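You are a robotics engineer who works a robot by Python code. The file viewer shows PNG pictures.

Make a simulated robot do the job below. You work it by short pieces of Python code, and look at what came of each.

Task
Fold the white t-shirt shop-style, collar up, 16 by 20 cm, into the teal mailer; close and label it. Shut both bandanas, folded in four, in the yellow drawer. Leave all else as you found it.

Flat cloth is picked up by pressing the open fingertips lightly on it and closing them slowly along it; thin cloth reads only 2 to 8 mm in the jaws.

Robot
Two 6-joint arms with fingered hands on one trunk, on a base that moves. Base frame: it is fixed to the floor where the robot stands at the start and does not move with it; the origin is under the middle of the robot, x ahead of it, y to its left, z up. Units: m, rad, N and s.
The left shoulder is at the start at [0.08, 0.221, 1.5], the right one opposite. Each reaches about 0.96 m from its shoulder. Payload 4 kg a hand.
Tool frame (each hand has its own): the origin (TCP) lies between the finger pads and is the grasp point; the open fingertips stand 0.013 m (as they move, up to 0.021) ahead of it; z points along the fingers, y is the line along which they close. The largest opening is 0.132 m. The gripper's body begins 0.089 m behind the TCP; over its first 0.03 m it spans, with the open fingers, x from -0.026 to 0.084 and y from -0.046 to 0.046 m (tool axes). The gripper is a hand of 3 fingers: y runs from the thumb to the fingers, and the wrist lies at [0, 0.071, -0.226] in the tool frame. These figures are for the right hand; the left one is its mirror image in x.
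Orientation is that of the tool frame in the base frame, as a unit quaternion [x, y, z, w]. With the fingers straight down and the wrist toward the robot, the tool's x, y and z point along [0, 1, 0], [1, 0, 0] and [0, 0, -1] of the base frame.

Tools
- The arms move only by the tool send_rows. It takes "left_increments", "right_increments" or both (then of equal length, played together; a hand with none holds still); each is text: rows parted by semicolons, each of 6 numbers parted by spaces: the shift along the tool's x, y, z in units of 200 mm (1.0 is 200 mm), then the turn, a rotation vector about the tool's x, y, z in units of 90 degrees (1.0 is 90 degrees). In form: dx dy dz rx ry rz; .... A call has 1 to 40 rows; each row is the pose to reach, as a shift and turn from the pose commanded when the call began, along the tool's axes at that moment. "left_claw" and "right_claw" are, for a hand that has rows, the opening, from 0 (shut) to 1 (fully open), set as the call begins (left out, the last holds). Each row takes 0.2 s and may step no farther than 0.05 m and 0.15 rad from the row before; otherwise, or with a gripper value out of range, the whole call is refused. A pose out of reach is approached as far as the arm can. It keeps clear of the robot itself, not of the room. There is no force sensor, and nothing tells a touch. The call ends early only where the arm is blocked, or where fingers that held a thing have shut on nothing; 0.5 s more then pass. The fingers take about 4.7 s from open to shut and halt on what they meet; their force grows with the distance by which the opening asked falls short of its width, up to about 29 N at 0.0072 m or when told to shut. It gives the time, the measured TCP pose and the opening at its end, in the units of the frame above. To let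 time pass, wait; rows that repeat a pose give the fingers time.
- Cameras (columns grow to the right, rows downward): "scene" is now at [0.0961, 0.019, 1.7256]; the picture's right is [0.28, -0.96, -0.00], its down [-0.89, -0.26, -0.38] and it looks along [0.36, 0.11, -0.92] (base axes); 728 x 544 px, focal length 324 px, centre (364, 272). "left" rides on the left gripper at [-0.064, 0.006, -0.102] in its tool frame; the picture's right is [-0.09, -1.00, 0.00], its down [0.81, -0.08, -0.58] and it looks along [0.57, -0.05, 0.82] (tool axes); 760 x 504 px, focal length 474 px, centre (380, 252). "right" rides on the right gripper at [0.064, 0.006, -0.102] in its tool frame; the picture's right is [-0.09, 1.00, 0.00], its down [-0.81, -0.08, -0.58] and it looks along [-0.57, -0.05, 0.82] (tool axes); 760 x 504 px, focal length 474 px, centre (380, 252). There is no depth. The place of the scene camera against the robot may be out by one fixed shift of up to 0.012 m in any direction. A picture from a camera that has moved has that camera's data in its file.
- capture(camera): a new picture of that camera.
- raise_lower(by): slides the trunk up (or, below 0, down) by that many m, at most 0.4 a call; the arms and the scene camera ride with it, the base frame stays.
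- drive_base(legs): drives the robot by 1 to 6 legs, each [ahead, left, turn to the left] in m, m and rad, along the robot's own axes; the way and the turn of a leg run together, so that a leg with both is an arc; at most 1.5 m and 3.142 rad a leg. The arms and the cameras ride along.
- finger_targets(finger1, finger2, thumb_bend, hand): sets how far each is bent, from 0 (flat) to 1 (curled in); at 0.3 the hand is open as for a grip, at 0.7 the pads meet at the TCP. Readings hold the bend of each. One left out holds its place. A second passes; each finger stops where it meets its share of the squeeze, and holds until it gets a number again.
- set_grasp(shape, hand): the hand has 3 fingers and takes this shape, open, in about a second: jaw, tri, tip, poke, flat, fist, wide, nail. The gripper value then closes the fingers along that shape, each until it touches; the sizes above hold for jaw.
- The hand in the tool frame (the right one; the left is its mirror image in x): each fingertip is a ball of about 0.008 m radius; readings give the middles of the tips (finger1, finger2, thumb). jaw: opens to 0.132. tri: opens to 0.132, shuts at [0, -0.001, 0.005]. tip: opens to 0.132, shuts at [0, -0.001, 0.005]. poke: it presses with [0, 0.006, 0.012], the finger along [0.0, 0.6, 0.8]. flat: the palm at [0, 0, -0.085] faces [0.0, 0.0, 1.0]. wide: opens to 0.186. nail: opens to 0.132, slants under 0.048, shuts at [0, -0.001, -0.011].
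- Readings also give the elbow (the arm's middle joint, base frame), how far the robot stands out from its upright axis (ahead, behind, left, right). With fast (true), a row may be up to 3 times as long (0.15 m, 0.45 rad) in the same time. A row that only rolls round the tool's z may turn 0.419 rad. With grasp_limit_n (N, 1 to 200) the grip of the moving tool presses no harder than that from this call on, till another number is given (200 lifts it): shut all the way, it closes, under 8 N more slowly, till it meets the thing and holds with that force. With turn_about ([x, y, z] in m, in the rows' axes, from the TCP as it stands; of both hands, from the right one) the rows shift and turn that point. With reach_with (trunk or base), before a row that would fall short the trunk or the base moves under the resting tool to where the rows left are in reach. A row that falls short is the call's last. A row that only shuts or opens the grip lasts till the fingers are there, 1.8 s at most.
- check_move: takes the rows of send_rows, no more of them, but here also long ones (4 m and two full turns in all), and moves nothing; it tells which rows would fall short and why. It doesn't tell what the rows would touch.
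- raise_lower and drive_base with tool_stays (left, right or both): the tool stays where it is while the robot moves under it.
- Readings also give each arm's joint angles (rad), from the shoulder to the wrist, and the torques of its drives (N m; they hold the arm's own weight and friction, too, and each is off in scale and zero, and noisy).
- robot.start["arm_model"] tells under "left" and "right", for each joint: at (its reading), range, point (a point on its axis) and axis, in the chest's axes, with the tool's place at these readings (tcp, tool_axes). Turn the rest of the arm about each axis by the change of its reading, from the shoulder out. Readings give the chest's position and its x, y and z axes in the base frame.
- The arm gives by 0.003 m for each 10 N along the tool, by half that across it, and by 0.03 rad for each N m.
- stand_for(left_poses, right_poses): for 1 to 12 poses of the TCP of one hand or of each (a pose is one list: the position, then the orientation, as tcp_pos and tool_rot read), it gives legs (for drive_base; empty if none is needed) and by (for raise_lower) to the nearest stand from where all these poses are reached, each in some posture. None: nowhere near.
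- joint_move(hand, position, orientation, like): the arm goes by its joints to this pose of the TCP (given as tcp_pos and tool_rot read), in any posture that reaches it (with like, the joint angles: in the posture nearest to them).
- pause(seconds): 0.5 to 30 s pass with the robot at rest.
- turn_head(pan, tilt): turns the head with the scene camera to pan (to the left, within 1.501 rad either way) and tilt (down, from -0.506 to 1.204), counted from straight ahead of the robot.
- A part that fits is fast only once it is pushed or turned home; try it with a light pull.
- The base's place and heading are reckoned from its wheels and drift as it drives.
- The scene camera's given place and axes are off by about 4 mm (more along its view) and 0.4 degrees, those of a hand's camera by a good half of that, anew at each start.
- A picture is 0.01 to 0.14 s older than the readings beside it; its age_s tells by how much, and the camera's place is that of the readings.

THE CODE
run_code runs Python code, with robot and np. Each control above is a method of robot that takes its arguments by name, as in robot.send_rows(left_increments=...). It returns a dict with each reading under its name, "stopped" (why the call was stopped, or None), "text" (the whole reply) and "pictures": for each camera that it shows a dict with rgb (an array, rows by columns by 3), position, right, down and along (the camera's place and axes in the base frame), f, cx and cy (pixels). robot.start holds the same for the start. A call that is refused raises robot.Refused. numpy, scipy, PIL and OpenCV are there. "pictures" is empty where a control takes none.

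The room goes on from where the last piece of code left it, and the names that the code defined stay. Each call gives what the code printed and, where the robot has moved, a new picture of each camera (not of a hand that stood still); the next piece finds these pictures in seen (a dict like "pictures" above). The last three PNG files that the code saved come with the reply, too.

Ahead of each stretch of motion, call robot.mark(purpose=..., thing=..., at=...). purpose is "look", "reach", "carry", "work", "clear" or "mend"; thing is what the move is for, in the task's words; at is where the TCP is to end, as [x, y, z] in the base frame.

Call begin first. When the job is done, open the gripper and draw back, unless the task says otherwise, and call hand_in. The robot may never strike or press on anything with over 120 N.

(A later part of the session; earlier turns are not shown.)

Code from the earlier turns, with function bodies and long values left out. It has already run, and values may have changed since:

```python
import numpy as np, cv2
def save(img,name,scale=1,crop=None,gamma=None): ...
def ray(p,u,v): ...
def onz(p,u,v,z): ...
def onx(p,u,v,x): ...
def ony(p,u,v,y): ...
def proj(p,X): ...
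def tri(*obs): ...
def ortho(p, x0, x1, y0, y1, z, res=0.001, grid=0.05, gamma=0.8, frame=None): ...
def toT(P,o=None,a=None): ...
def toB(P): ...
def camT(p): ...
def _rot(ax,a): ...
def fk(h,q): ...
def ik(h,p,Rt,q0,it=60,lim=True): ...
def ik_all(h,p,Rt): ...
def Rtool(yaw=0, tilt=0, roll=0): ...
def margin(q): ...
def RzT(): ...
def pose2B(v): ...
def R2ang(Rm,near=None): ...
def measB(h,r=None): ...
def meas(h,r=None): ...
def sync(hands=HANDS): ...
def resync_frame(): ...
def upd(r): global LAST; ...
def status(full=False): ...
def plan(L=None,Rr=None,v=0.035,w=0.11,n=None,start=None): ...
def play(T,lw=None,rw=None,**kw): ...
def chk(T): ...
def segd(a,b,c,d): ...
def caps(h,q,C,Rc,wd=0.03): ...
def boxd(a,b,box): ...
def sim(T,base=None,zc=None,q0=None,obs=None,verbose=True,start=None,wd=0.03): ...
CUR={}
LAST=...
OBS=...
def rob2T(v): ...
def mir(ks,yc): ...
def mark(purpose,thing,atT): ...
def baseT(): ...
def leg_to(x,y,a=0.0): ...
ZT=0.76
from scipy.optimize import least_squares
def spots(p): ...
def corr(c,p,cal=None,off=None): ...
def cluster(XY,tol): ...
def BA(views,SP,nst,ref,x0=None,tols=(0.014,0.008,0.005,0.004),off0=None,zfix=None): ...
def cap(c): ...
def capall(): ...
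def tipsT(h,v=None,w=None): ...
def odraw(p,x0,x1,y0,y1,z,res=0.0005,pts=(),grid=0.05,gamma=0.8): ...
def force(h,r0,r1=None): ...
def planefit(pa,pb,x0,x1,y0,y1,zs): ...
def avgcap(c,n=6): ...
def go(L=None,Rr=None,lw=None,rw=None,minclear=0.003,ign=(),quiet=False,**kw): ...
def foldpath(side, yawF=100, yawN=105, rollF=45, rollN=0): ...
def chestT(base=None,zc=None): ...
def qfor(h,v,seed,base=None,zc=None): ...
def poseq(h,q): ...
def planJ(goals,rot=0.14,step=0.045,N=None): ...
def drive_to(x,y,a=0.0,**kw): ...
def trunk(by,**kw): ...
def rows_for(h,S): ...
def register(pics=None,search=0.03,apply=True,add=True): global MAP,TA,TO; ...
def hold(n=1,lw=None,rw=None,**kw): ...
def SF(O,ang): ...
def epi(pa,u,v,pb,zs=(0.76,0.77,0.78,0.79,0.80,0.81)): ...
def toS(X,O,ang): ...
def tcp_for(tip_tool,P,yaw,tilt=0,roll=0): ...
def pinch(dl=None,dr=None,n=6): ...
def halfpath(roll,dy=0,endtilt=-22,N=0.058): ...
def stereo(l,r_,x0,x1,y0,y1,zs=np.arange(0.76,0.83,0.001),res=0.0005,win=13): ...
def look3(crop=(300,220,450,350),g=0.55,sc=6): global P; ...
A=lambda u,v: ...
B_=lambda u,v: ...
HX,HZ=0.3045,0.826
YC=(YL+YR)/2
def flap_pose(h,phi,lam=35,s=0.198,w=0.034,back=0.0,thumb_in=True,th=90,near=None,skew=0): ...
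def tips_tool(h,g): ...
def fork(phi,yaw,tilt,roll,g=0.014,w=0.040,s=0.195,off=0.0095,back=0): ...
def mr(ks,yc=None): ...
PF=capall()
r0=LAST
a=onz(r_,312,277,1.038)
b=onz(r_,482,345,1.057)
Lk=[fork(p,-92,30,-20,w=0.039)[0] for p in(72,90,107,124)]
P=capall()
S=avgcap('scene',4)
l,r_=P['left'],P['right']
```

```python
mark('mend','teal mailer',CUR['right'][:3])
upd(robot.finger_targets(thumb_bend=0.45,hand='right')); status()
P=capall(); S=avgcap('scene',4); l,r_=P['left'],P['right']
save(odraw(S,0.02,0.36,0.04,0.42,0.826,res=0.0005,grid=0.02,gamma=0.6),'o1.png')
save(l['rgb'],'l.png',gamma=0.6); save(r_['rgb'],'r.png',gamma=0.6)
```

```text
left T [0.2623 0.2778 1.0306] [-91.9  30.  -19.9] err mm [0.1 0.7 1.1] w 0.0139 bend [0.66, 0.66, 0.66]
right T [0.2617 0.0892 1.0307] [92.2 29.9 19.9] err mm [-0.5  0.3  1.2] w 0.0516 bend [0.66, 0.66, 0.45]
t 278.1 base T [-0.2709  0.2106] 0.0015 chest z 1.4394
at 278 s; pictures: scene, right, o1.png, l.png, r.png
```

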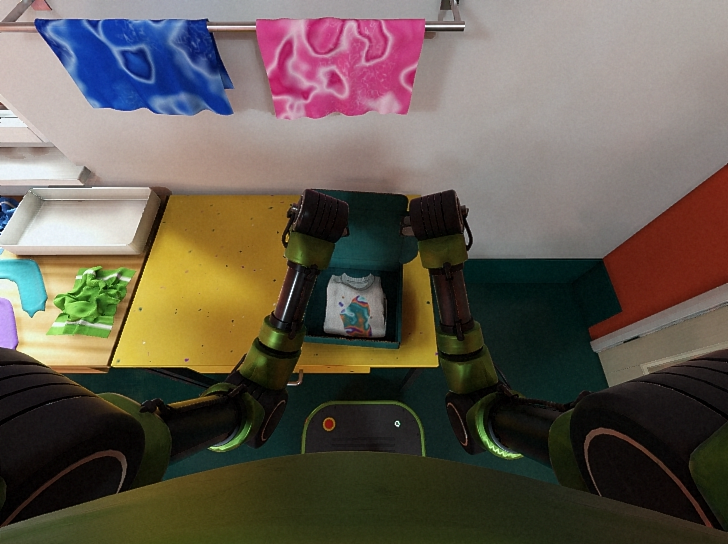

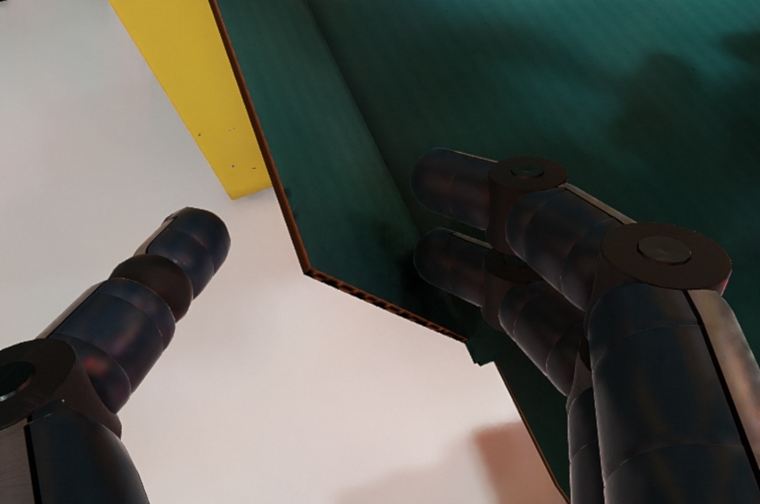

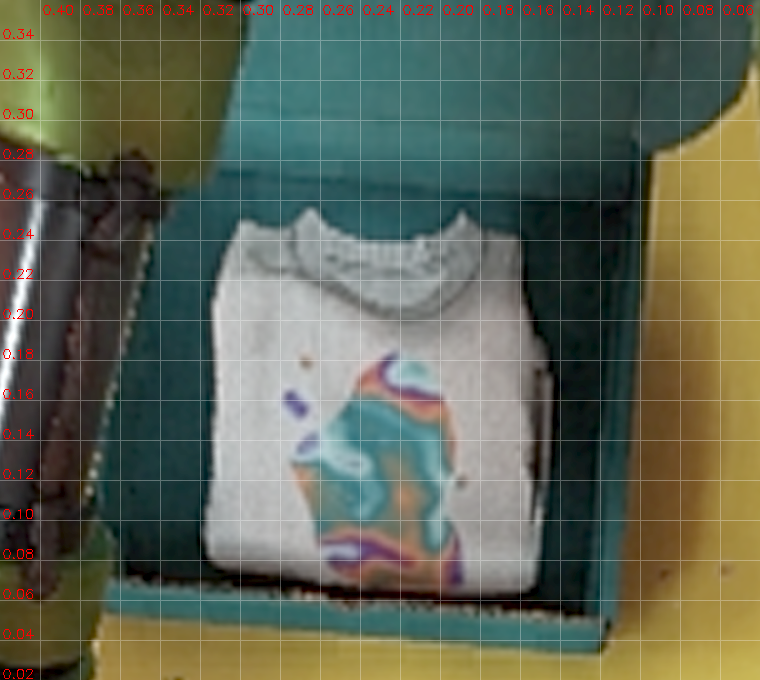

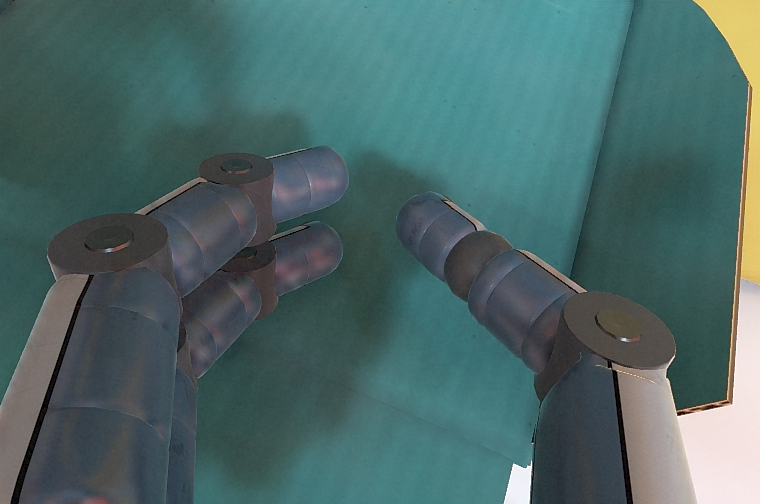

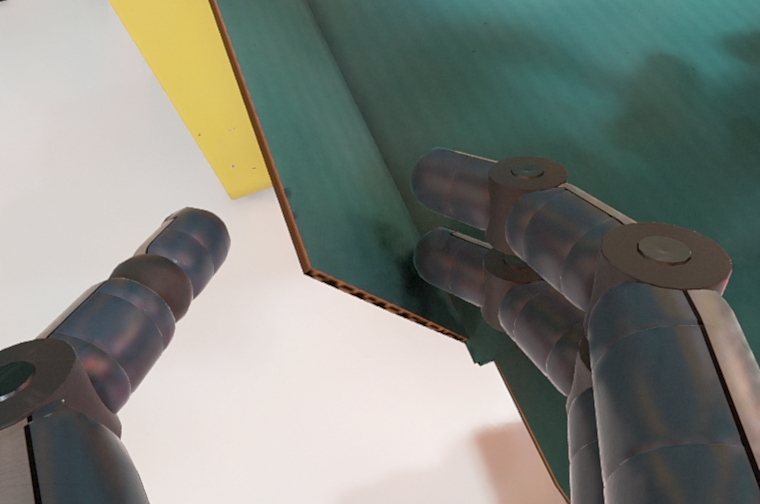

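```python
import cv2
LW=0.122; LL=0.240; FW=0.054; TW=0.055
def boxmodel(b):
    hx,hy,psi,th,pl,pr,pt=b; psi,th,pl,pr,pt=np.radians([psi,th,pl,pr,pt])
    ex=np.array([np.cos(psi),np.sin(psi),0]); ey=np.array([-np.sin(psi),np.cos(psi),0]); ez=np.array([0,0,1.])
    H=np.array([hx,hy,HZ]); e=-np.cos(th)*ex+np.sin(th)*ez; o=np.sin(th)*ex+np.cos(th)*ez
    M=dict(H=H,ex=ex,ey=ey,e=e,o=o)
    for k,sg,p in(('L',1,pl),('R',-1,pr)):
        d=-np.sin(p)*o+np.cos(p)*sg*ey; M['d'+k]=d; M['n'+k]=np.cos(p)*o+np.sin(p)*sg*ey; C0=H+sg*LW*ey; M['C'+k]=C0
        M['flap'+k]=np.array([C0+s*e+w*d for s,w in[(0.004,0),(0.012,0.013),(0.04,0.031),(0.08,0.047),(0.112,FW),(0.214,FW),(0.233,0)]])
        M['tip'+k]=M['flap'+k][5]; M['root'+k]=M['flap'+k][6]; M['knee'+k]=M['flap'+k][4]; M['top'+k]=C0+LL*e
        M['front'+k]=H-0.2435*ex+sg*0.136*ey; M['back'+k]=H+sg*0.136*ey
        M['fbot'+k]=M['front'+k]*[1,1,0]+[0,0,ZT]
    dt=np.cos(pt)*e-np.sin(pt)*o; M['dt']=dt; M['nt']=np.cos(pt)*o+np.sin(pt)*e
    M['tuck']=np.array([H+LL*e+a*ey+w*dt for a,w in[(0.118,0),(0.118,0.036),(0.112,0.05),(0.099,TW),(-0.099,TW),(-0.112,0.05),(-0.118,0.036),(-0.118,0)]])
    M['tuckL']=M['tuck'][3]; M['tuckR']=M['tuck'][4]; M['notch']=H-0.2435*ex
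    M['lines']=[M['flapL'],M['flapR'],M['tuck'],np.array([M['CL'],M['topL'],M['topR'],M['CR'],M['CL']]),np.array([M['backL'],M['frontL'],M['frontR'],M['backR'],M['backL']]),np.array([M['frontL'],M['fbotL'],M['fbotR'],M['frontR']])]
    return M
def wire(p,b,name,scale=1,crop=None,gamma=0.6):
    im=(255*(p['rgb']/255.)**gamma).astype(np.uint8); x0,y0=0,0
    if crop: x0,y0=crop[:2]; im=im[crop[1]:crop[3],crop[0]:crop[2]]
    im=cv2.resize(im,None,fx=scale,fy=scale,interpolation=cv2.INTER_CUBIC)
    for L in boxmodel(b)['lines']:
        for a,c in zip(L[:-1],L[1:]):
            for t in np.linspace(0,1,max(2,int(np.linalg.norm(a-c)/0.004))):
                X=a+t*(c-a)
                if (X-p['position'])@p['along']>0.02:
                    u,v=proj(p,X)[:2]; cv2.circle(im,(int((u-x0+0.5)*scale),int((v-y0+0.5)*scale)),1,(255,0,0),-1)
    save(im,name)
def fitbox(obs,b0,free):
    def f(x):
        b=np.array(b0,float); b[free]=x; M=boxmodel(b); r=[]
        for k,p,u,v in obs:
            r+=list((np.array(proj(p,M[k])[:2])-[u,v])*np.linalg.norm(M[k]-p['position'])/p['f']*1000)
        return r
    s=least_squares(f,np.array(b0,float)[free]); b=np.array(b0,float); b[free]=s.x
    print('box',np.round(b,4),'res mm',np.round(np.array(s.fun).reshape(-1,2),1).tolist()); return b
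uv=lambda x,y,z=0.826:proj(S,np.array([x,y,z]))[:2]
BX=fitbox([('tipL',l,733,403),('kneeL',l,751,88),('topL',l,527,465),('tipR',r_,306,272),('rootR',r_,467,340),('topR',r_,478,365),('frontR',S,*uv(0.051,0.109)),('notch',S,*uv(0.060,0.243))],[0.3037,0.2268,-4.2,88,61,42,0],[0,1,2,3,4,5])
wire(S,BX,'ws.png',5,(270,170,450,360)); wire(l,BX,'wl.png'); wire(r_,BX,'wr.png')
```

```text
box [ 0.3026  0.2238 -4.5022 88.5522 66.5199 46.0356  0.    ] res mm [[0.6, -2.0], [-1.6, 2.1], [1.3, 2.8], [-0.5, -0.6], [0.9, 1.4], [1.0, 0.9], [1.9, 1.9], [0.1, 0.2]]
at 278 s; pictures: ws.png, wl.png, wr.png
```

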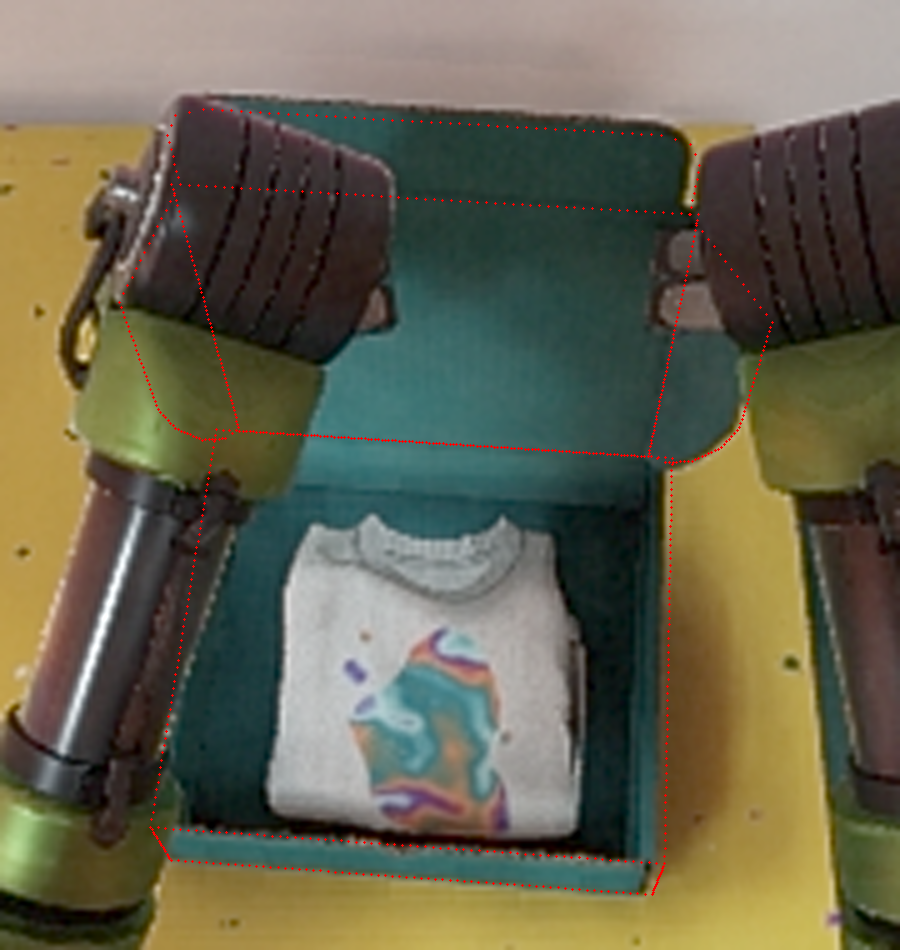

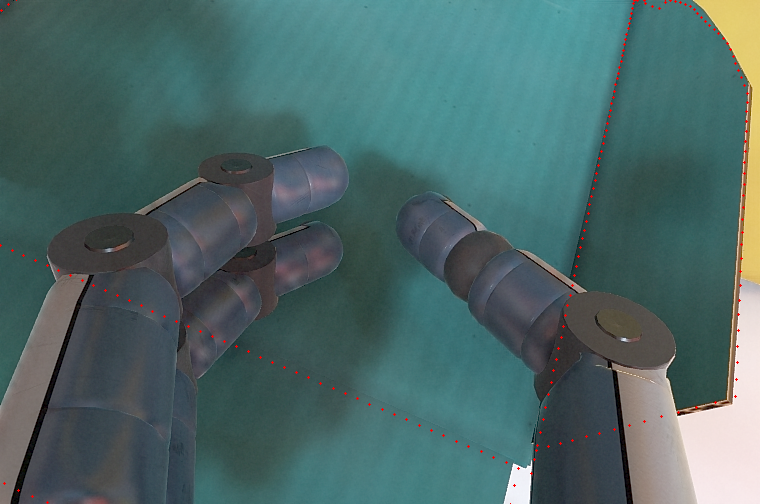

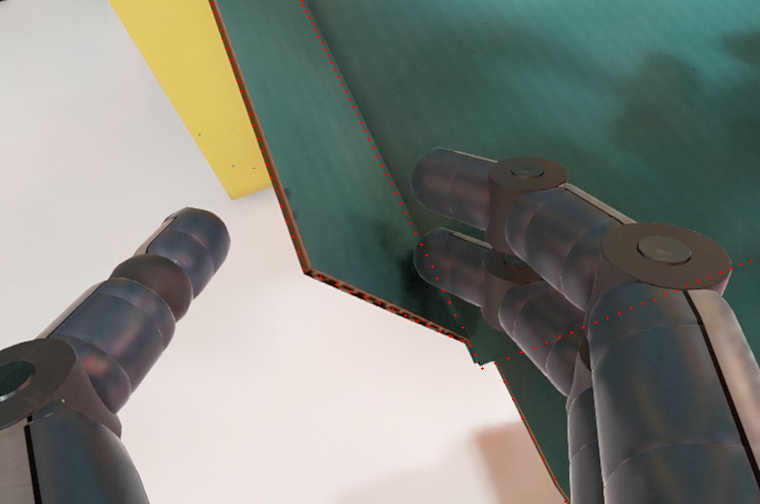

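```python
def setobs(b):
    M=boxmodel(b); x=M['topL'][0],M['topR'][0]
    for k in('lid','flaps','bfront','bleft','bright','bback','shirt'): OBS.pop(k,None)
def mesh_pts(b,parts=('lid','L','R','tuck','walls')):
    M=boxmodel(b); out={}
    g=lambda a,c,n:np.linspace(a,c,n)
    out['lid']=np.array([M['H']+s*M['e']+a*M['ey'] for s in g(0,LL,25) for a in g(-LW,LW,26)])
    for k in 'LR':
        out[k]=np.array([M['C'+k]+s*M['e']+u*np.interp(s,[0.004,0.012,0.04,0.08,0.112,0.214,0.233],[0,0.013,0.031,0.047,FW,FW,0])*M['d'+k] for s in np.r_[g(0.01,0.214,30),0.22,0.226] for u in g(0.1,1,9)])
    out['tuck']=np.array([M['H']+LL*M['e']+a*M['ey']+w*M['dt'] for a in g(-0.118,0.118,36) for w in g(0.005,TW,8) if w<0.04 or abs(a)<0.11])
    W=[]
    for z in g(0,0.06,5):
        W+=[M['H']-0.2435*M['ex']+a*M['ey']-[0,0,z] for a in g(-0.136,0.136,40)]+[M['H']+a*M['ey']-[0,0,z] for a in g(-0.136,0.136,40)]
        W+=[M['H']-x*M['ex']+a*M['ey']-[0,0,z] for x in g(0,0.2435,36) for a in(-0.135,-0.125,0.125,0.135)]
    out['walls']=np.array(W)
    return {k:out[k] for k in parts}
def handcaps(h,v,tips=None,g=0.014):
    """finer hand model in the table frame: list of (name,a,b,r)"""
    Rm=Rtool(*v[3:]); p=np.array(v[:3]); sg=1 if h=='right' else -1
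    tt=tips_tool(h,g) if tips is None else np.array(tips); out=[]
    for i,t in enumerate(tt):
        s=1 if i<2 else -1; y=abs(t[1]) if t[1]*s>0 else -abs(t[1])
        k1=np.array([t[0],s*(0.62*y+0.024),-0.021]); k2=np.array([t[0],s*(0.33*y+0.040),-0.048]); k3=np.array([t[0],s*0.034,-0.095])
        nm=('f1','f2','th')[i]
        out+=[(nm+'tip',t,t,0.008),(nm+'d',t*0.6+0.4*k1,k1,0.009),(nm+'m',k1,k2,0.011),(nm+'p',k2,k3,0.012)]
    out+=[('palm',np.array([0,-0.018,-0.115]),np.array([0,0.018,-0.115]),0.028),('cam',np.array([0.03*sg,0.006,-0.12]),np.array([0.066*sg,0.006,-0.108]),0.018),('neck',np.array([0,0,-0.141]),np.array([0,0.071,-0.226]),0.038)]
    return [(n,p+Rm@a,p+Rm@c,r) for n,a,c,r in out]
def boxclear(h,Ss,bs,tips=None,g=0.014,parts=('lid','L','R','tuck','walls'),thr=0.012):
    best={}
    for i,v in enumerate(Ss):
        b=bs[i] if np.ndim(bs)==2 else bs
        if i==0 or np.ndim(bs)==2: MP=mesh_pts(b,parts)
        for n,a,c,r in handcaps(h,v,tips,g):
            u=c-a
            for k,X in MP.items():
                t=np.clip((X-a)@u/max(u@u,1e-12),0,1); d=np.linalg.norm(X-a-t[:,None]*u,axis=1).min()-r-0.0015
                if d<best.get((n,k),(9,))[0]: best[(n,k)]=(round(float(d),4),i)
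    print(h,'near box:',{a+'-'+b_:x for (a,b_),x in best.items() if x[0]<thr})
setobs(BX); M=boxmodel(BX)
def lidpinch(h,b,a,s,lean=0,skew=8,back=0,up=0):
    M=boxmodel(b); sg=1 if h=='left' else -1
    z=-(np.cos(np.radians(lean))*M['e']+np.sin(np.radians(lean))*sg*M['ey']); y=-M['o']; k=np.radians(skew)
    z,y=np.cos(k)*z+np.sin(k)*M['o'],np.cos(k)*y+np.sin(k)*z
    p=M['H']+a*M['ey']+(s+up)*M['e']-(0.005+back)*z
    return np.r_[p,R2ang(np.c_[np.cross(y,z),y,z],[-180*sg,0,0])]
def thumb_on(h,b,phi,tip,ori,w=0.038,s=0.195,off=0.0095):
    k='L' if h=='left' else 'R'; b=np.array(b,float); b[4 if k=='L' else 5]=phi; M=boxmodel(b)
    return np.r_[M['C'+k]+s*M['e']+w*M['d'+k]+off*M['n'+k]-Rtool(*ori)@np.array(tip),ori]
tipsR=np.array(LAST['right_fingertips']); print(tipsR)
hp=lidpinch('left',BX,0.062,0.225,lean=10); print(hp)
Lk=[[0.245,0.292,1.095,-120,24,-17],[0.262,0.296,1.150,-165,14,-12],lidpinch('left',BX,0.062,0.225,lean=10,up=0.088),hp]
r1=thumb_on('right',BX,46,tipsR[2],(94,30,20),off=0.014); print(r1)
c=CUR['right']; Rk=[c+(r1-c)*a for a in(0.3,0.7,1,1)]
Ta=plan(Lk,Rk); qa,res,mind=sim(Ta,wd=0.03); boxclear('left',Ta['left'],BX,g=0.03); boxclear('right',Ta['right'],BX,tips=tipsR)
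phis=[46,65,85,105,122,138]; Rk2=[thumb_on('right',BX,p,tipsR[2],(94,30,20)) for p in phis]
Tb={'left':np.tile(hp,(len(phis),1)),'right':np.array(Rk2)}; sim(Tb,q0=qa)
bs=np.tile(BX,(len(phis),1)); bs[:,5]=phis; boxclear('right',Rk2,bs,tips=tipsR)
```

```text
[[ 0.0119  0.0149  0.0057]
 [-0.0127  0.0152  0.0044]
 [-0.0008 -0.0511  0.0042]]
[   0.301     0.2869    1.0558 -184.7386    8.6134  -10.7419]
[ 0.2618  0.1149  1.0393 94.     30.     20.    ]
rows 19
  left {'err': 0.0, 'marg': 0.101, 'dq': 0.139, 'j4': 2.057, 'at': (15, 7)} q [-0.25  0.2   0.    2.06 -0.01 -1.38 -2.9 ]
  right {'err': 0.0, 'marg': 0.131, 'dq': 0.011, 'j4': 2.161, 'at': (15, 6)} q [-0.36  0.07  0.    2.16 -0.56 -1.88 -1.27]
  clear {'arms': (0.072, 0, 'wrist', 'wrist')}
left near box: {}
right near box: {'f2tip-lid': (0.0035, 0), 'f2tip-R': (0.0001, 0), 'f2d-lid': (0.0082, 0), 'f2d-R': (0.005, 0), 'thtip-R': (0.0049, 18), 'thd-R': (0.0045, 18), 'thm-R': (0.0032, 18)}
rows 6
  left {'err': 0.0, 'marg': 0.104, 'dq': 0.0, 'j4': 2.057, 'at': (0, 7)} q [-0.25  0.2   0.    2.06 -0.01 -1.38 -2.9 ]
  right {'err': 0.0, 'marg': 0.069, 'dq': 0.039, 'j4': 2.112, 'at': (5, 6)} q [-0.52  0.11  0.    2.11 -0.62 -1.94 -1.15]
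  clear {'arms': (0.058, 5, 'wrist', 'wrist')}
right near box: {'f2tip-lid': (0.0091, 0), 'thtip-R': (0.0005, 5), 'thd-R': (-0.0, 0), 'thm-R': (-0.0014, 0)}
at 278 s; pictures: none, as the robot has not moved
```

```python
mark('mend','teal mailer',hp[:3])
go(Lk[:3],Rk[:3],lw=0.03,quiet=True)
P=capall(); l,r_=P['left'],P['right']; wire(l,BX,'wl.png'); wire(r_,BX,'wr.png'); print(tipsT('left'))
```

```text
left T [0.2984 0.2865 1.1455] [-184.5    8.7  -10.8] err mm [-0.5 -0.6  1.7] w 0.0298 bend [0.61, 0.61, 0.61]
right T [0.262  0.1152 1.0407] [94.1 30.2 20. ] err mm [0.2 0.3 1.4] w 0.0516 bend [0.66, 0.66, 0.45]
t 282.6 base T [-0.2709  0.2106] 0.0015 chest z 1.4394
[[0.2775 0.2986 1.1347]
 [0.2759 0.2752 1.1389]
 [0.3227 0.2844 1.146 ]]
at 283 s; pictures: scene, right, left, wl.png, wr.png
```

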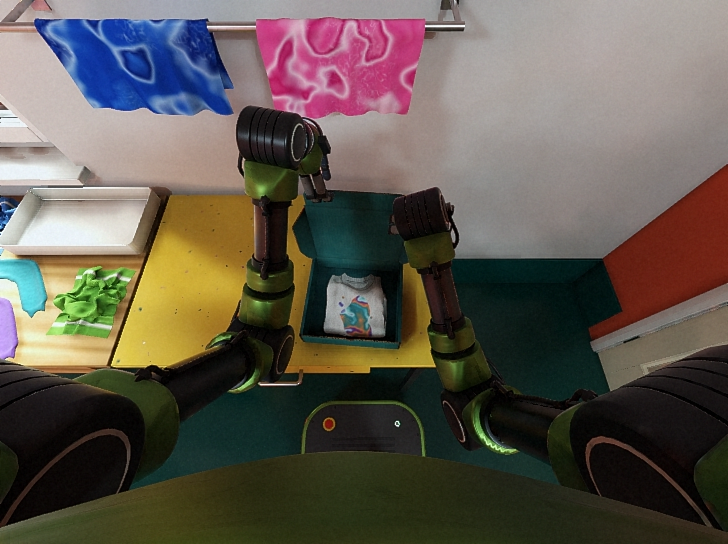

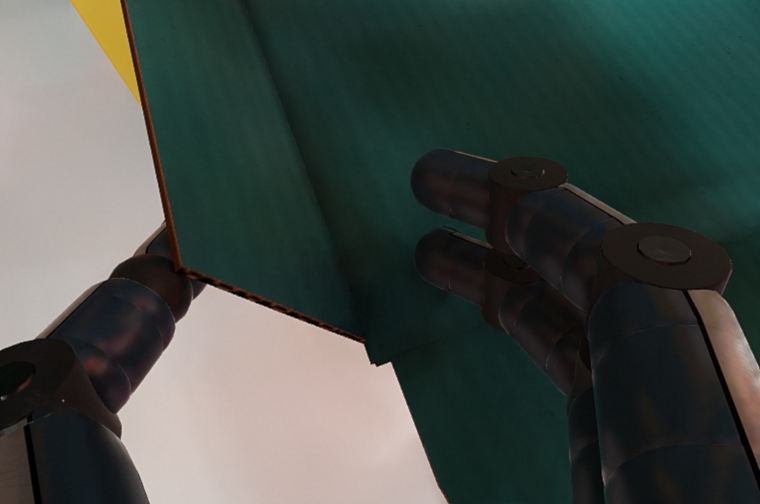

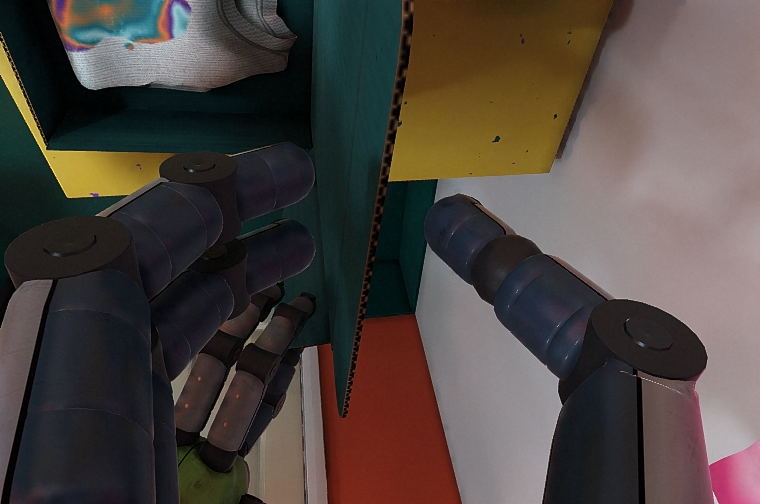

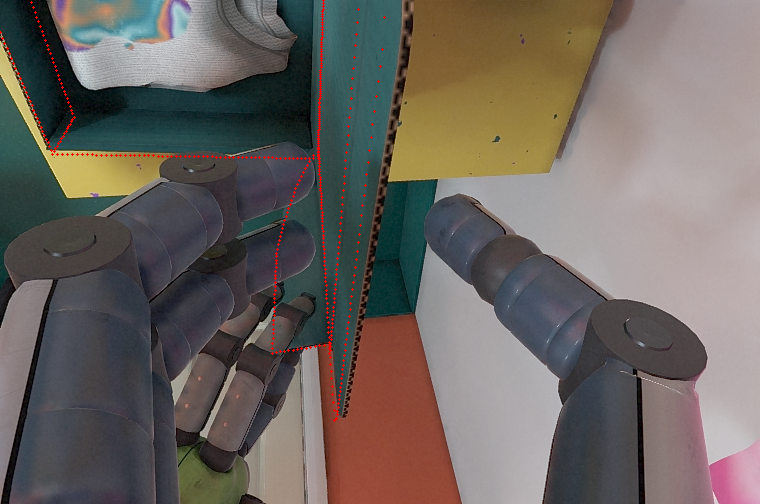

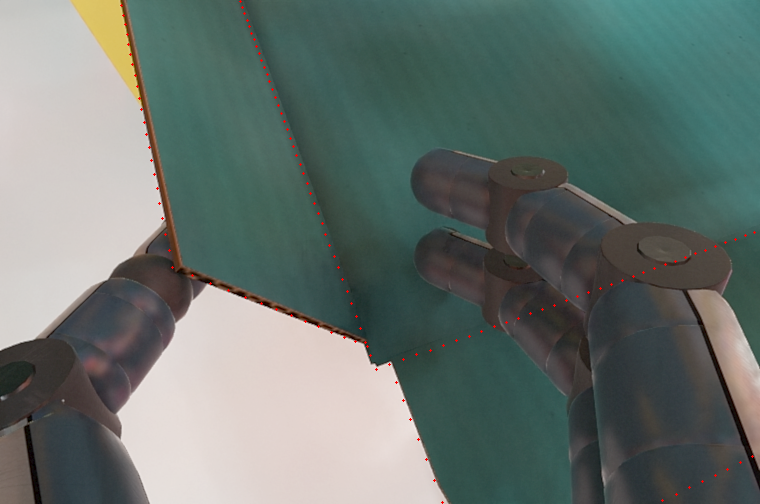

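```python
hp=lidpinch('left',BX,0.062,0.225,lean=10); hp[0]+=0.0015
mark('reach','teal mailer',hp[:3])
go([hp],None,v=0.03,quiet=True)
play({'left':np.tile(hp,(5,1))},lw=0.0,grasp_limit_n=12); status(); print(tipsT('left'))
P=capall(); l,r_=P['left'],P['right']; wire(r_,BX,'wr.png')
```

```text
left T [0.3016 0.287  1.0574] [-184.5    8.5  -10.7] err mm [-1.   0.1  1.6] w 0.0298 bend [0.61, 0.61, 0.61]
right T [0.2619 0.1152 1.0407] [94.1 30.2 20. ] err mm [0.1 0.3 1.4] w 0.0516 bend [0.66, 0.66, 0.45]
t 284.1 base T [-0.2709  0.2106] 0.0015 chest z 1.4394
left T [0.3017 0.2869 1.0573] [-184.6    8.5  -10.8] err mm [-0.8 -0.   1.5] w 0.0 bend [0.7, 0.7, 0.7]
right T [0.262  0.1152 1.0407] [94.1 30.2 20. ] err mm [0.2 0.3 1.4] w 0.0516 bend [0.66, 0.66, 0.45]
t 286.6 base T [-0.2709  0.2106] 0.0015 chest z 1.4394
[[0.296  0.2988 1.0501]
 [0.2937 0.2746 1.0531]
 [0.3094 0.2857 1.0546]]
at 287 s; pictures: scene, left, wr.png
```

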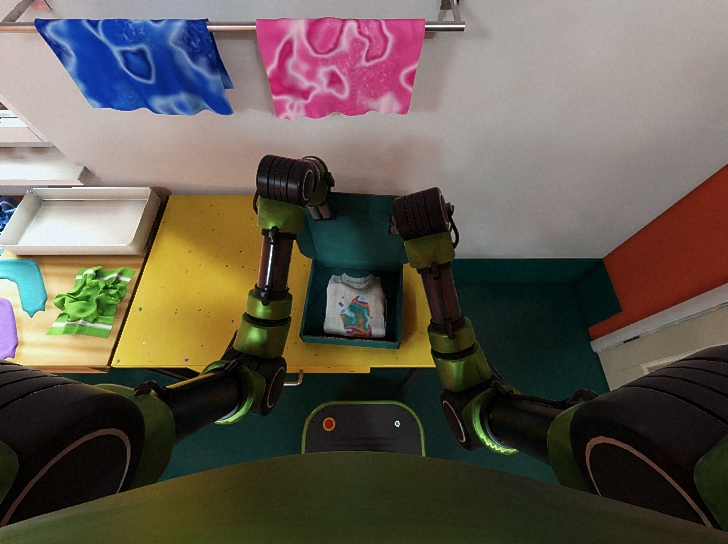

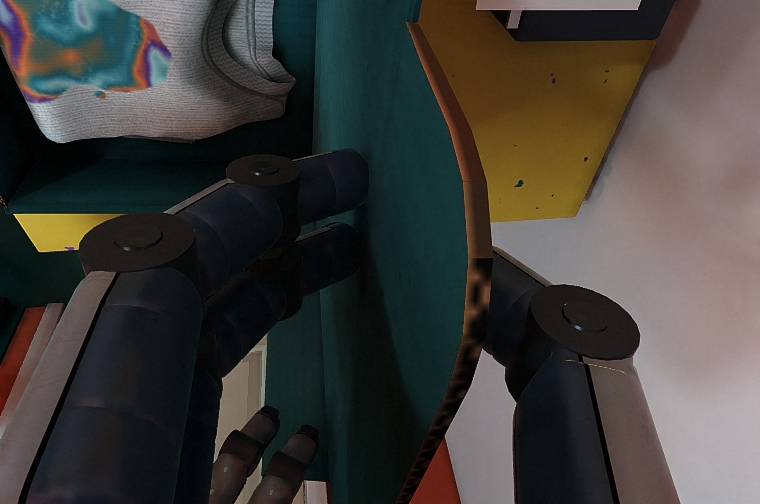

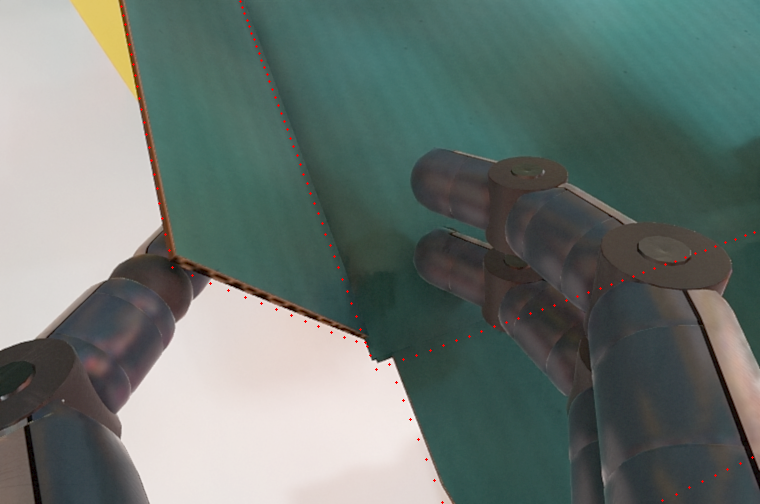

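```python
BX[0]+=0.002
Rk=[thumb_on('right',BX,p,tipsR[2],(94,30,20)) for p in(48,65,83,100)]
mark('work','teal mailer',Rk[-1][:3]); r0=LAST
go(None,Rk,v=0.009,quiet=True); print(force('right',r0),force('left',r0))
P=capall(); l,r_=P['left'],P['right']; b=BX.copy(); b[5]=100; wire(r_,b,'wr.png'); wire(l,b,'wl.png')
```

```text
left T [0.3022 0.2885 1.0576] [-184.6    8.6  -10.7] err mm [-0.4  1.5  1.8] w 0.0 bend [0.7, 0.7, 0.7]
right T [0.2445 0.149  1.0403] [93.8 30.1 19.7] err mm [-0.5 -1.2  1.6] w 0.0504 bend [0.66, 0.66, 0.45]
t 288.4 base T [-0.2709  0.2106] 0.0015 chest z 1.4394
[-1.1 -5.9  0. ] [-2.3  4.7  2. ]
at 288 s; pictures: scene, right, wr.png, wl.png
```

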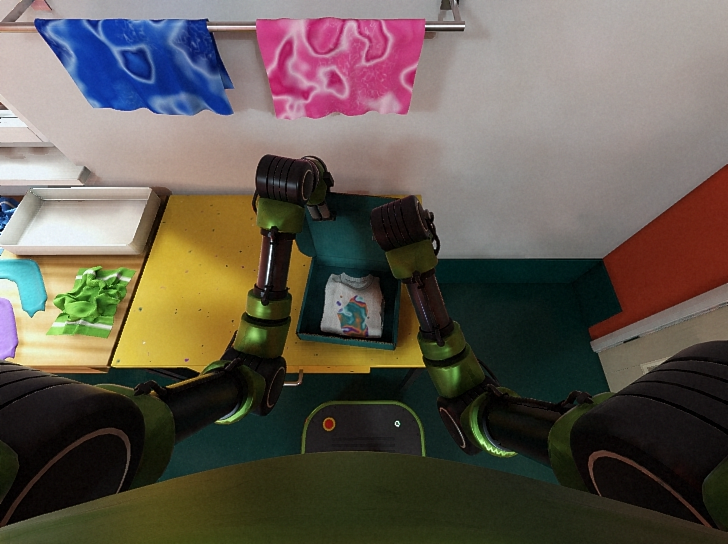

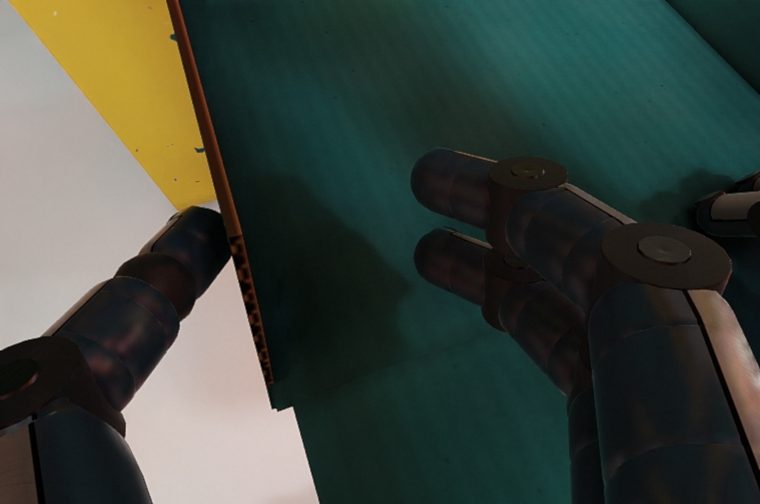

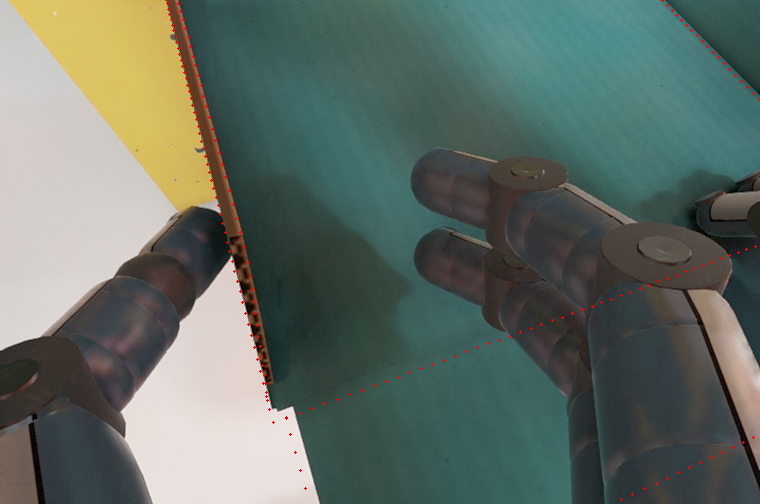

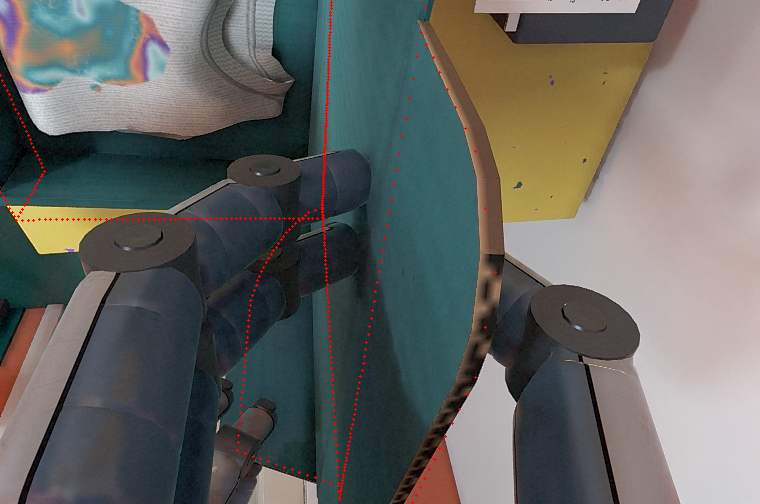

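```python
Rk=[thumb_on('right',BX,p,tipsR[2],(94,30,20),w=0.036) for p in(113,127)]
mark('work','teal mailer',Rk[-1][:3])
go(None,Rk,v=0.007,quiet=True); print(force('right',r0),force('left',r0))
P=capall(); l,r_=P['left'],P['right']; b=BX.copy(); b[5]=127; wire(r_,b,'wr.png'); wire(l,b,'wl.png')
```

```text
left T [0.3024 0.2886 1.0579] [-184.5    8.6  -10.7] err mm [-0.1  1.7  2.1] w 0.0 bend [0.7, 0.7, 0.7]
right T [0.2496 0.1661 1.0396] [93.8 30.2 19.8] err mm [-1.3 -0.5  0.7] w 0.0475 bend [0.66, 0.66, 0.48]
t 289.9 base T [-0.2709  0.2106] 0.0015 chest z 1.4394
[-3.4 -4.4 -0.6] [-0.   3.3  1.4]
at 291 s; pictures: scene, right, wr.png, wl.png
```

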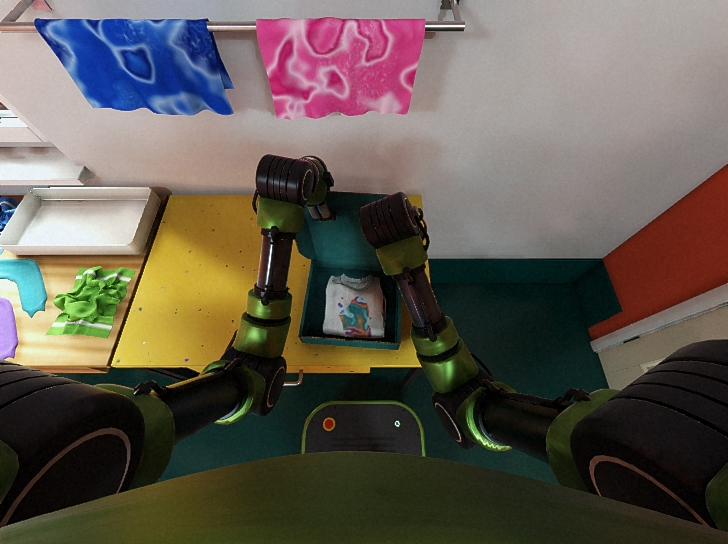

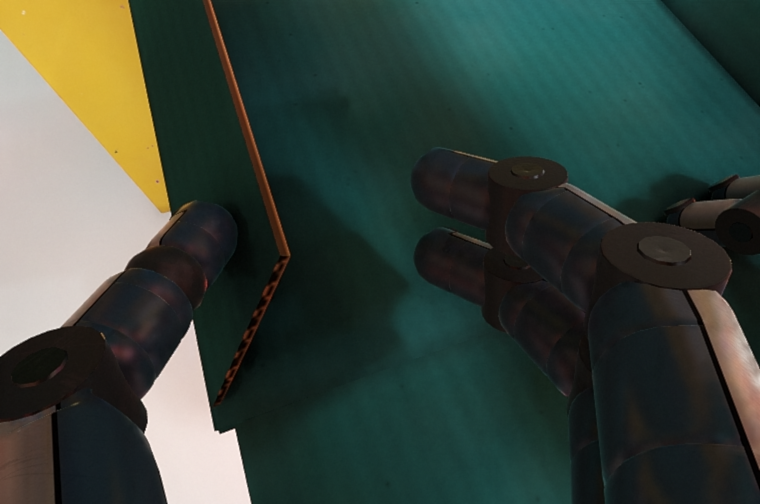

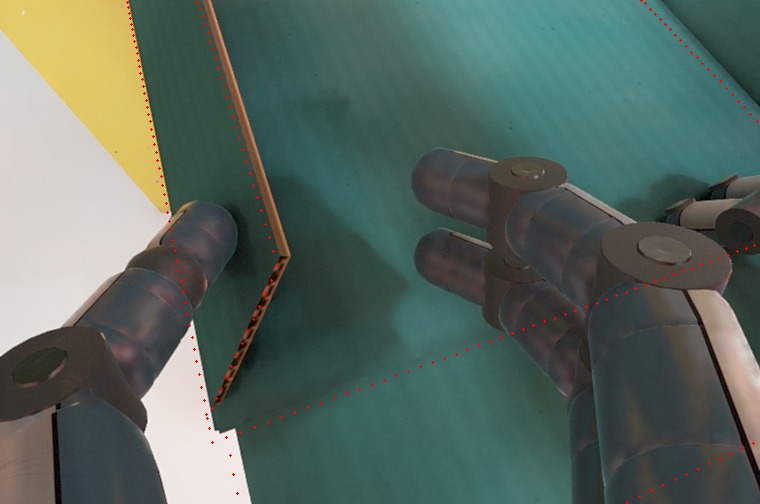

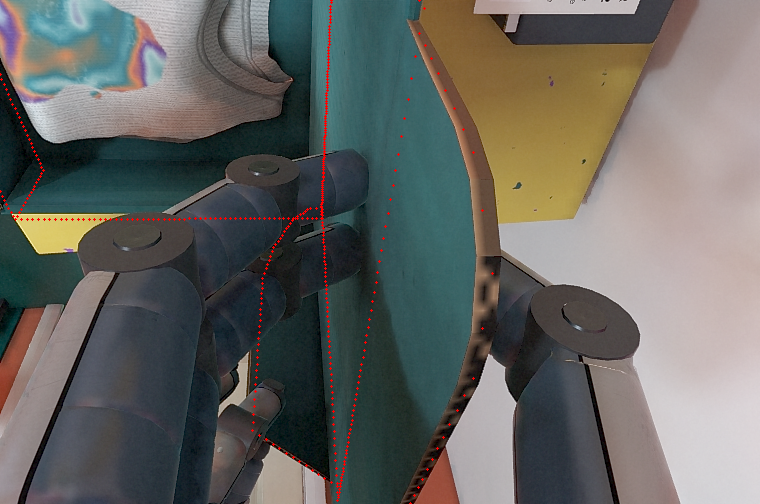

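```python
tipsR=np.array(LAST['right_fingertips']); print(tipsR)
Rk=[thumb_on('right',BX,p,tipsR[2],(94,30,20),w=0.037,off=0.011) for p in(112,95,80)]
mark('clear','teal mailer',Rk[-1][:3])
go(None,Rk,v=0.012,quiet=True); print(force('right',r0),force('left',r0))
P=capall(); l,r_=P['left'],P['right']; b=BX.copy(); b[5]=90; wire(r_,b,'wr.png'); wire(l,b,'wl.png')
```

```text
[[ 0.0119  0.0149  0.0057]
 [-0.0117  0.0137  0.0054]
 [ 0.0007 -0.0466  0.0015]]
left T [0.3021 0.2874 1.0576] [-184.5    8.5  -10.7] err mm [-0.4  0.4  1.8] w 0.0 bend [0.7, 0.7, 0.7]
right T [0.251  0.1315 1.0372] [93.9 30.1 19.9] err mm [-0.3 -0.3  1.2] w 0.0355 bend [0.66, 0.66, 0.62]
t 292.3 base T [-0.2709  0.2106] 0.0015 chest z 1.4394
[-1.1 -1.7 -0.3] [-0.6  2.1  1.4]
at 292 s; pictures: scene, right, wr.png, wl.png
```

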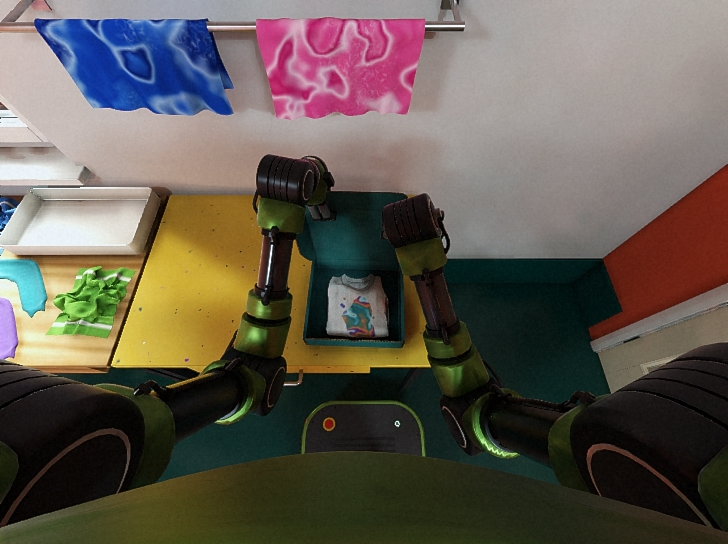

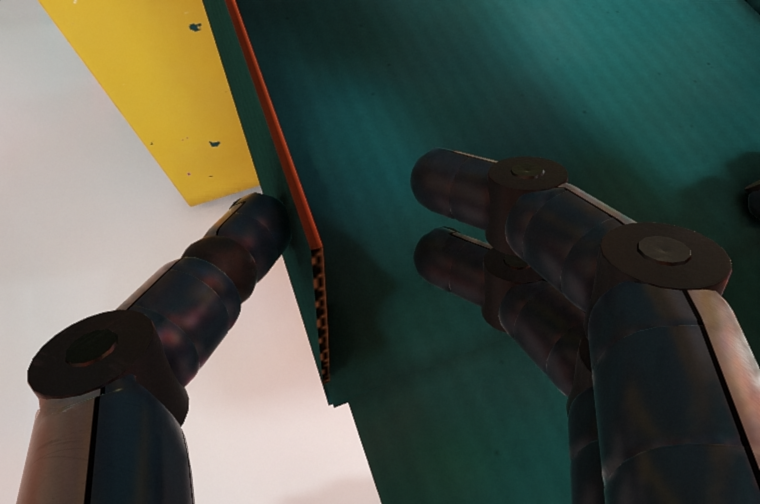

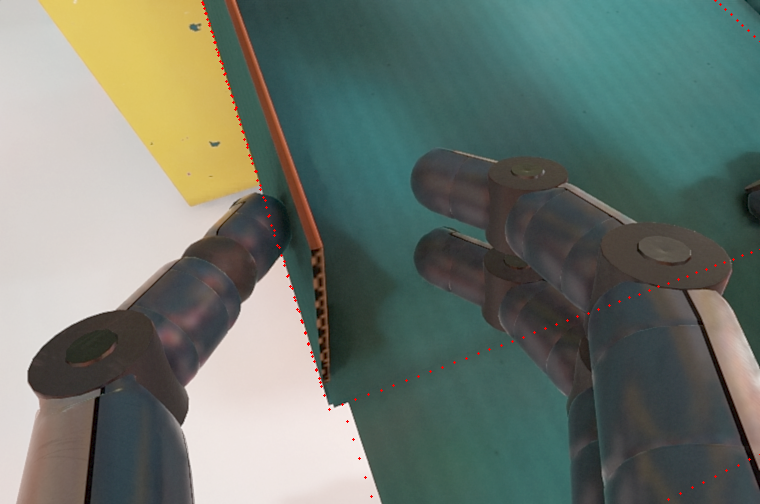

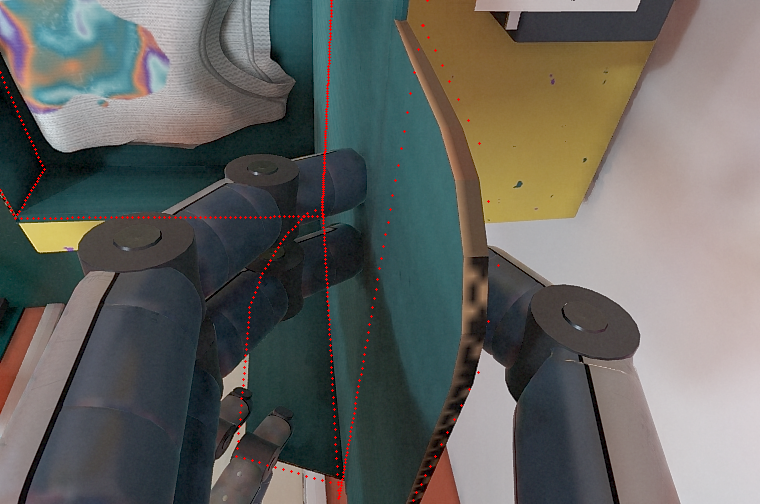

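```python
upd(robot.finger_targets(thumb_bend=0.45,hand='right')); status()
P=capall(); l,r_=P['left'],P['right']; S=avgcap('scene',4); b=BX.copy(); b[5]=90; wire(r_,b,'wr.png'); wire(S,b,'ws.png',5,(270,170,450,360))
```

```text
left T [0.3018 0.2872 1.0575] [-184.5    8.5  -10.7] err mm [-0.7  0.3  1.7] w 0.0 bend [0.7, 0.7, 0.7]
right T [0.2512 0.1316 1.0371] [94.  30.1 19.9] err mm [-0.2 -0.1  1.1] w 0.047 bend [0.66, 0.66, 0.48]
t 293.6 base T [-0.2709  0.2106] 0.0015 chest z 1.4394
at 294 s; pictures: scene, right, wr.png, ws.png
```

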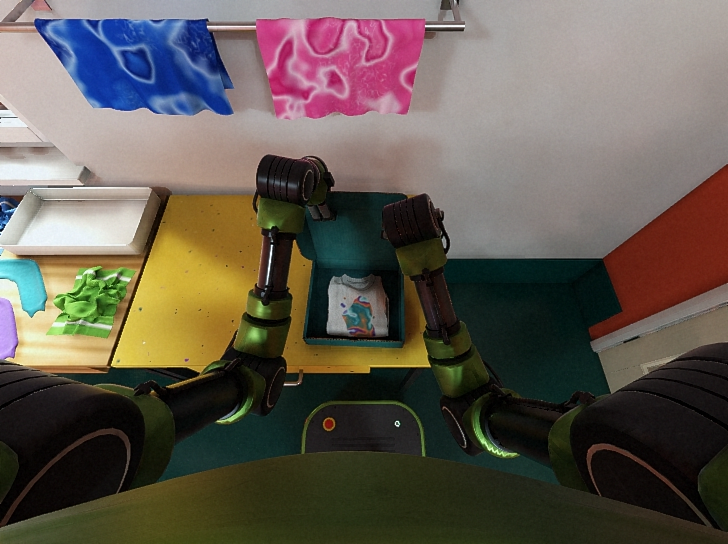

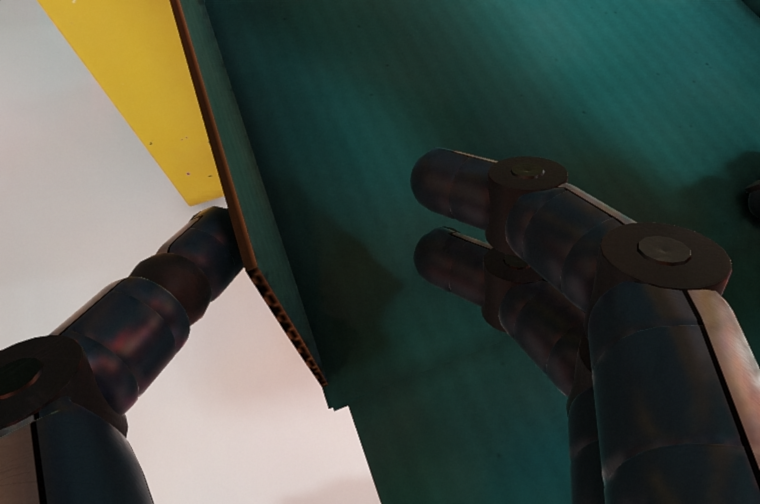

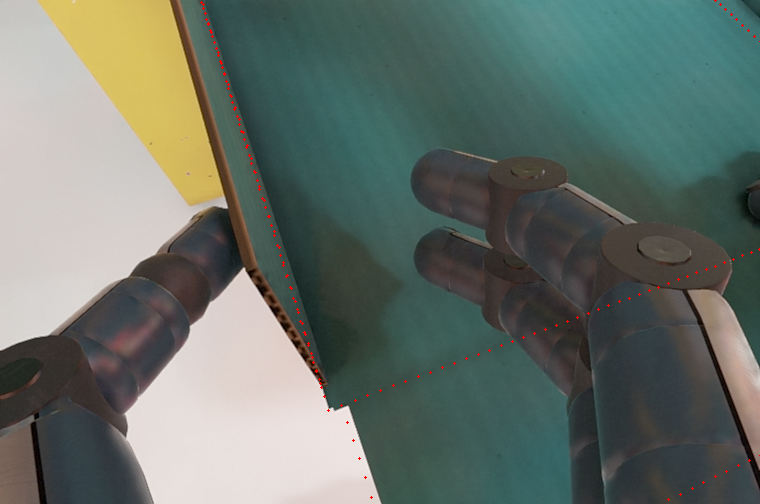

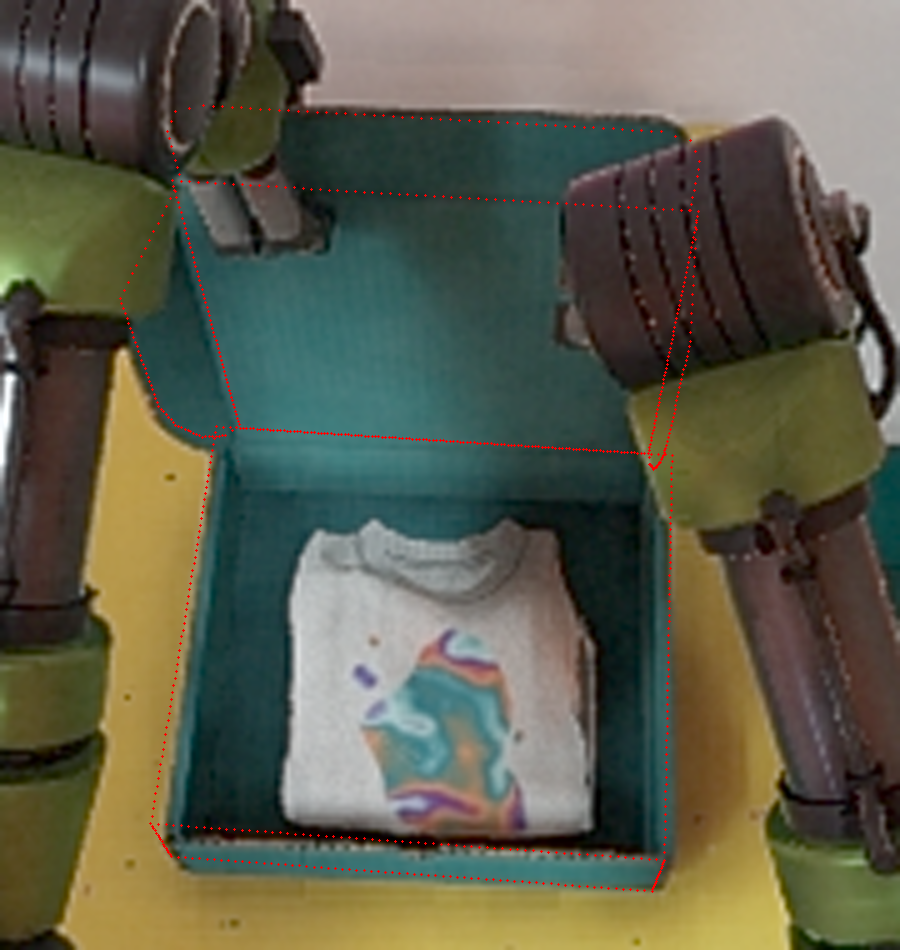

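```python
upd(robot.finger_targets(thumb_bend=0.30,hand='right')); status()
P=capall(); l,r_=P['left'],P['right']; S=avgcap('scene',4); save(r_['rgb'],'r.png',gamma=0.6); save(S['rgb'],'s.png',scale=5,crop=(270,170,450,360),gamma=0.6)
```

```text
left T [0.3018 0.2869 1.0573] [-184.5    8.5  -10.7] err mm [-0.7 -0.   1.5] w 0.0 bend [0.7, 0.7, 0.7]
right T [0.2512 0.132  1.0373] [94.1 30.2 20. ] err mm [-0.2  0.3  1.3] w 0.0756 bend [0.66, 0.66, 0.3]
t 294.9 base T [-0.2709  0.2106] 0.0015 chest z 1.4394
at 295 s; pictures: scene, right, r.png, s.png
```

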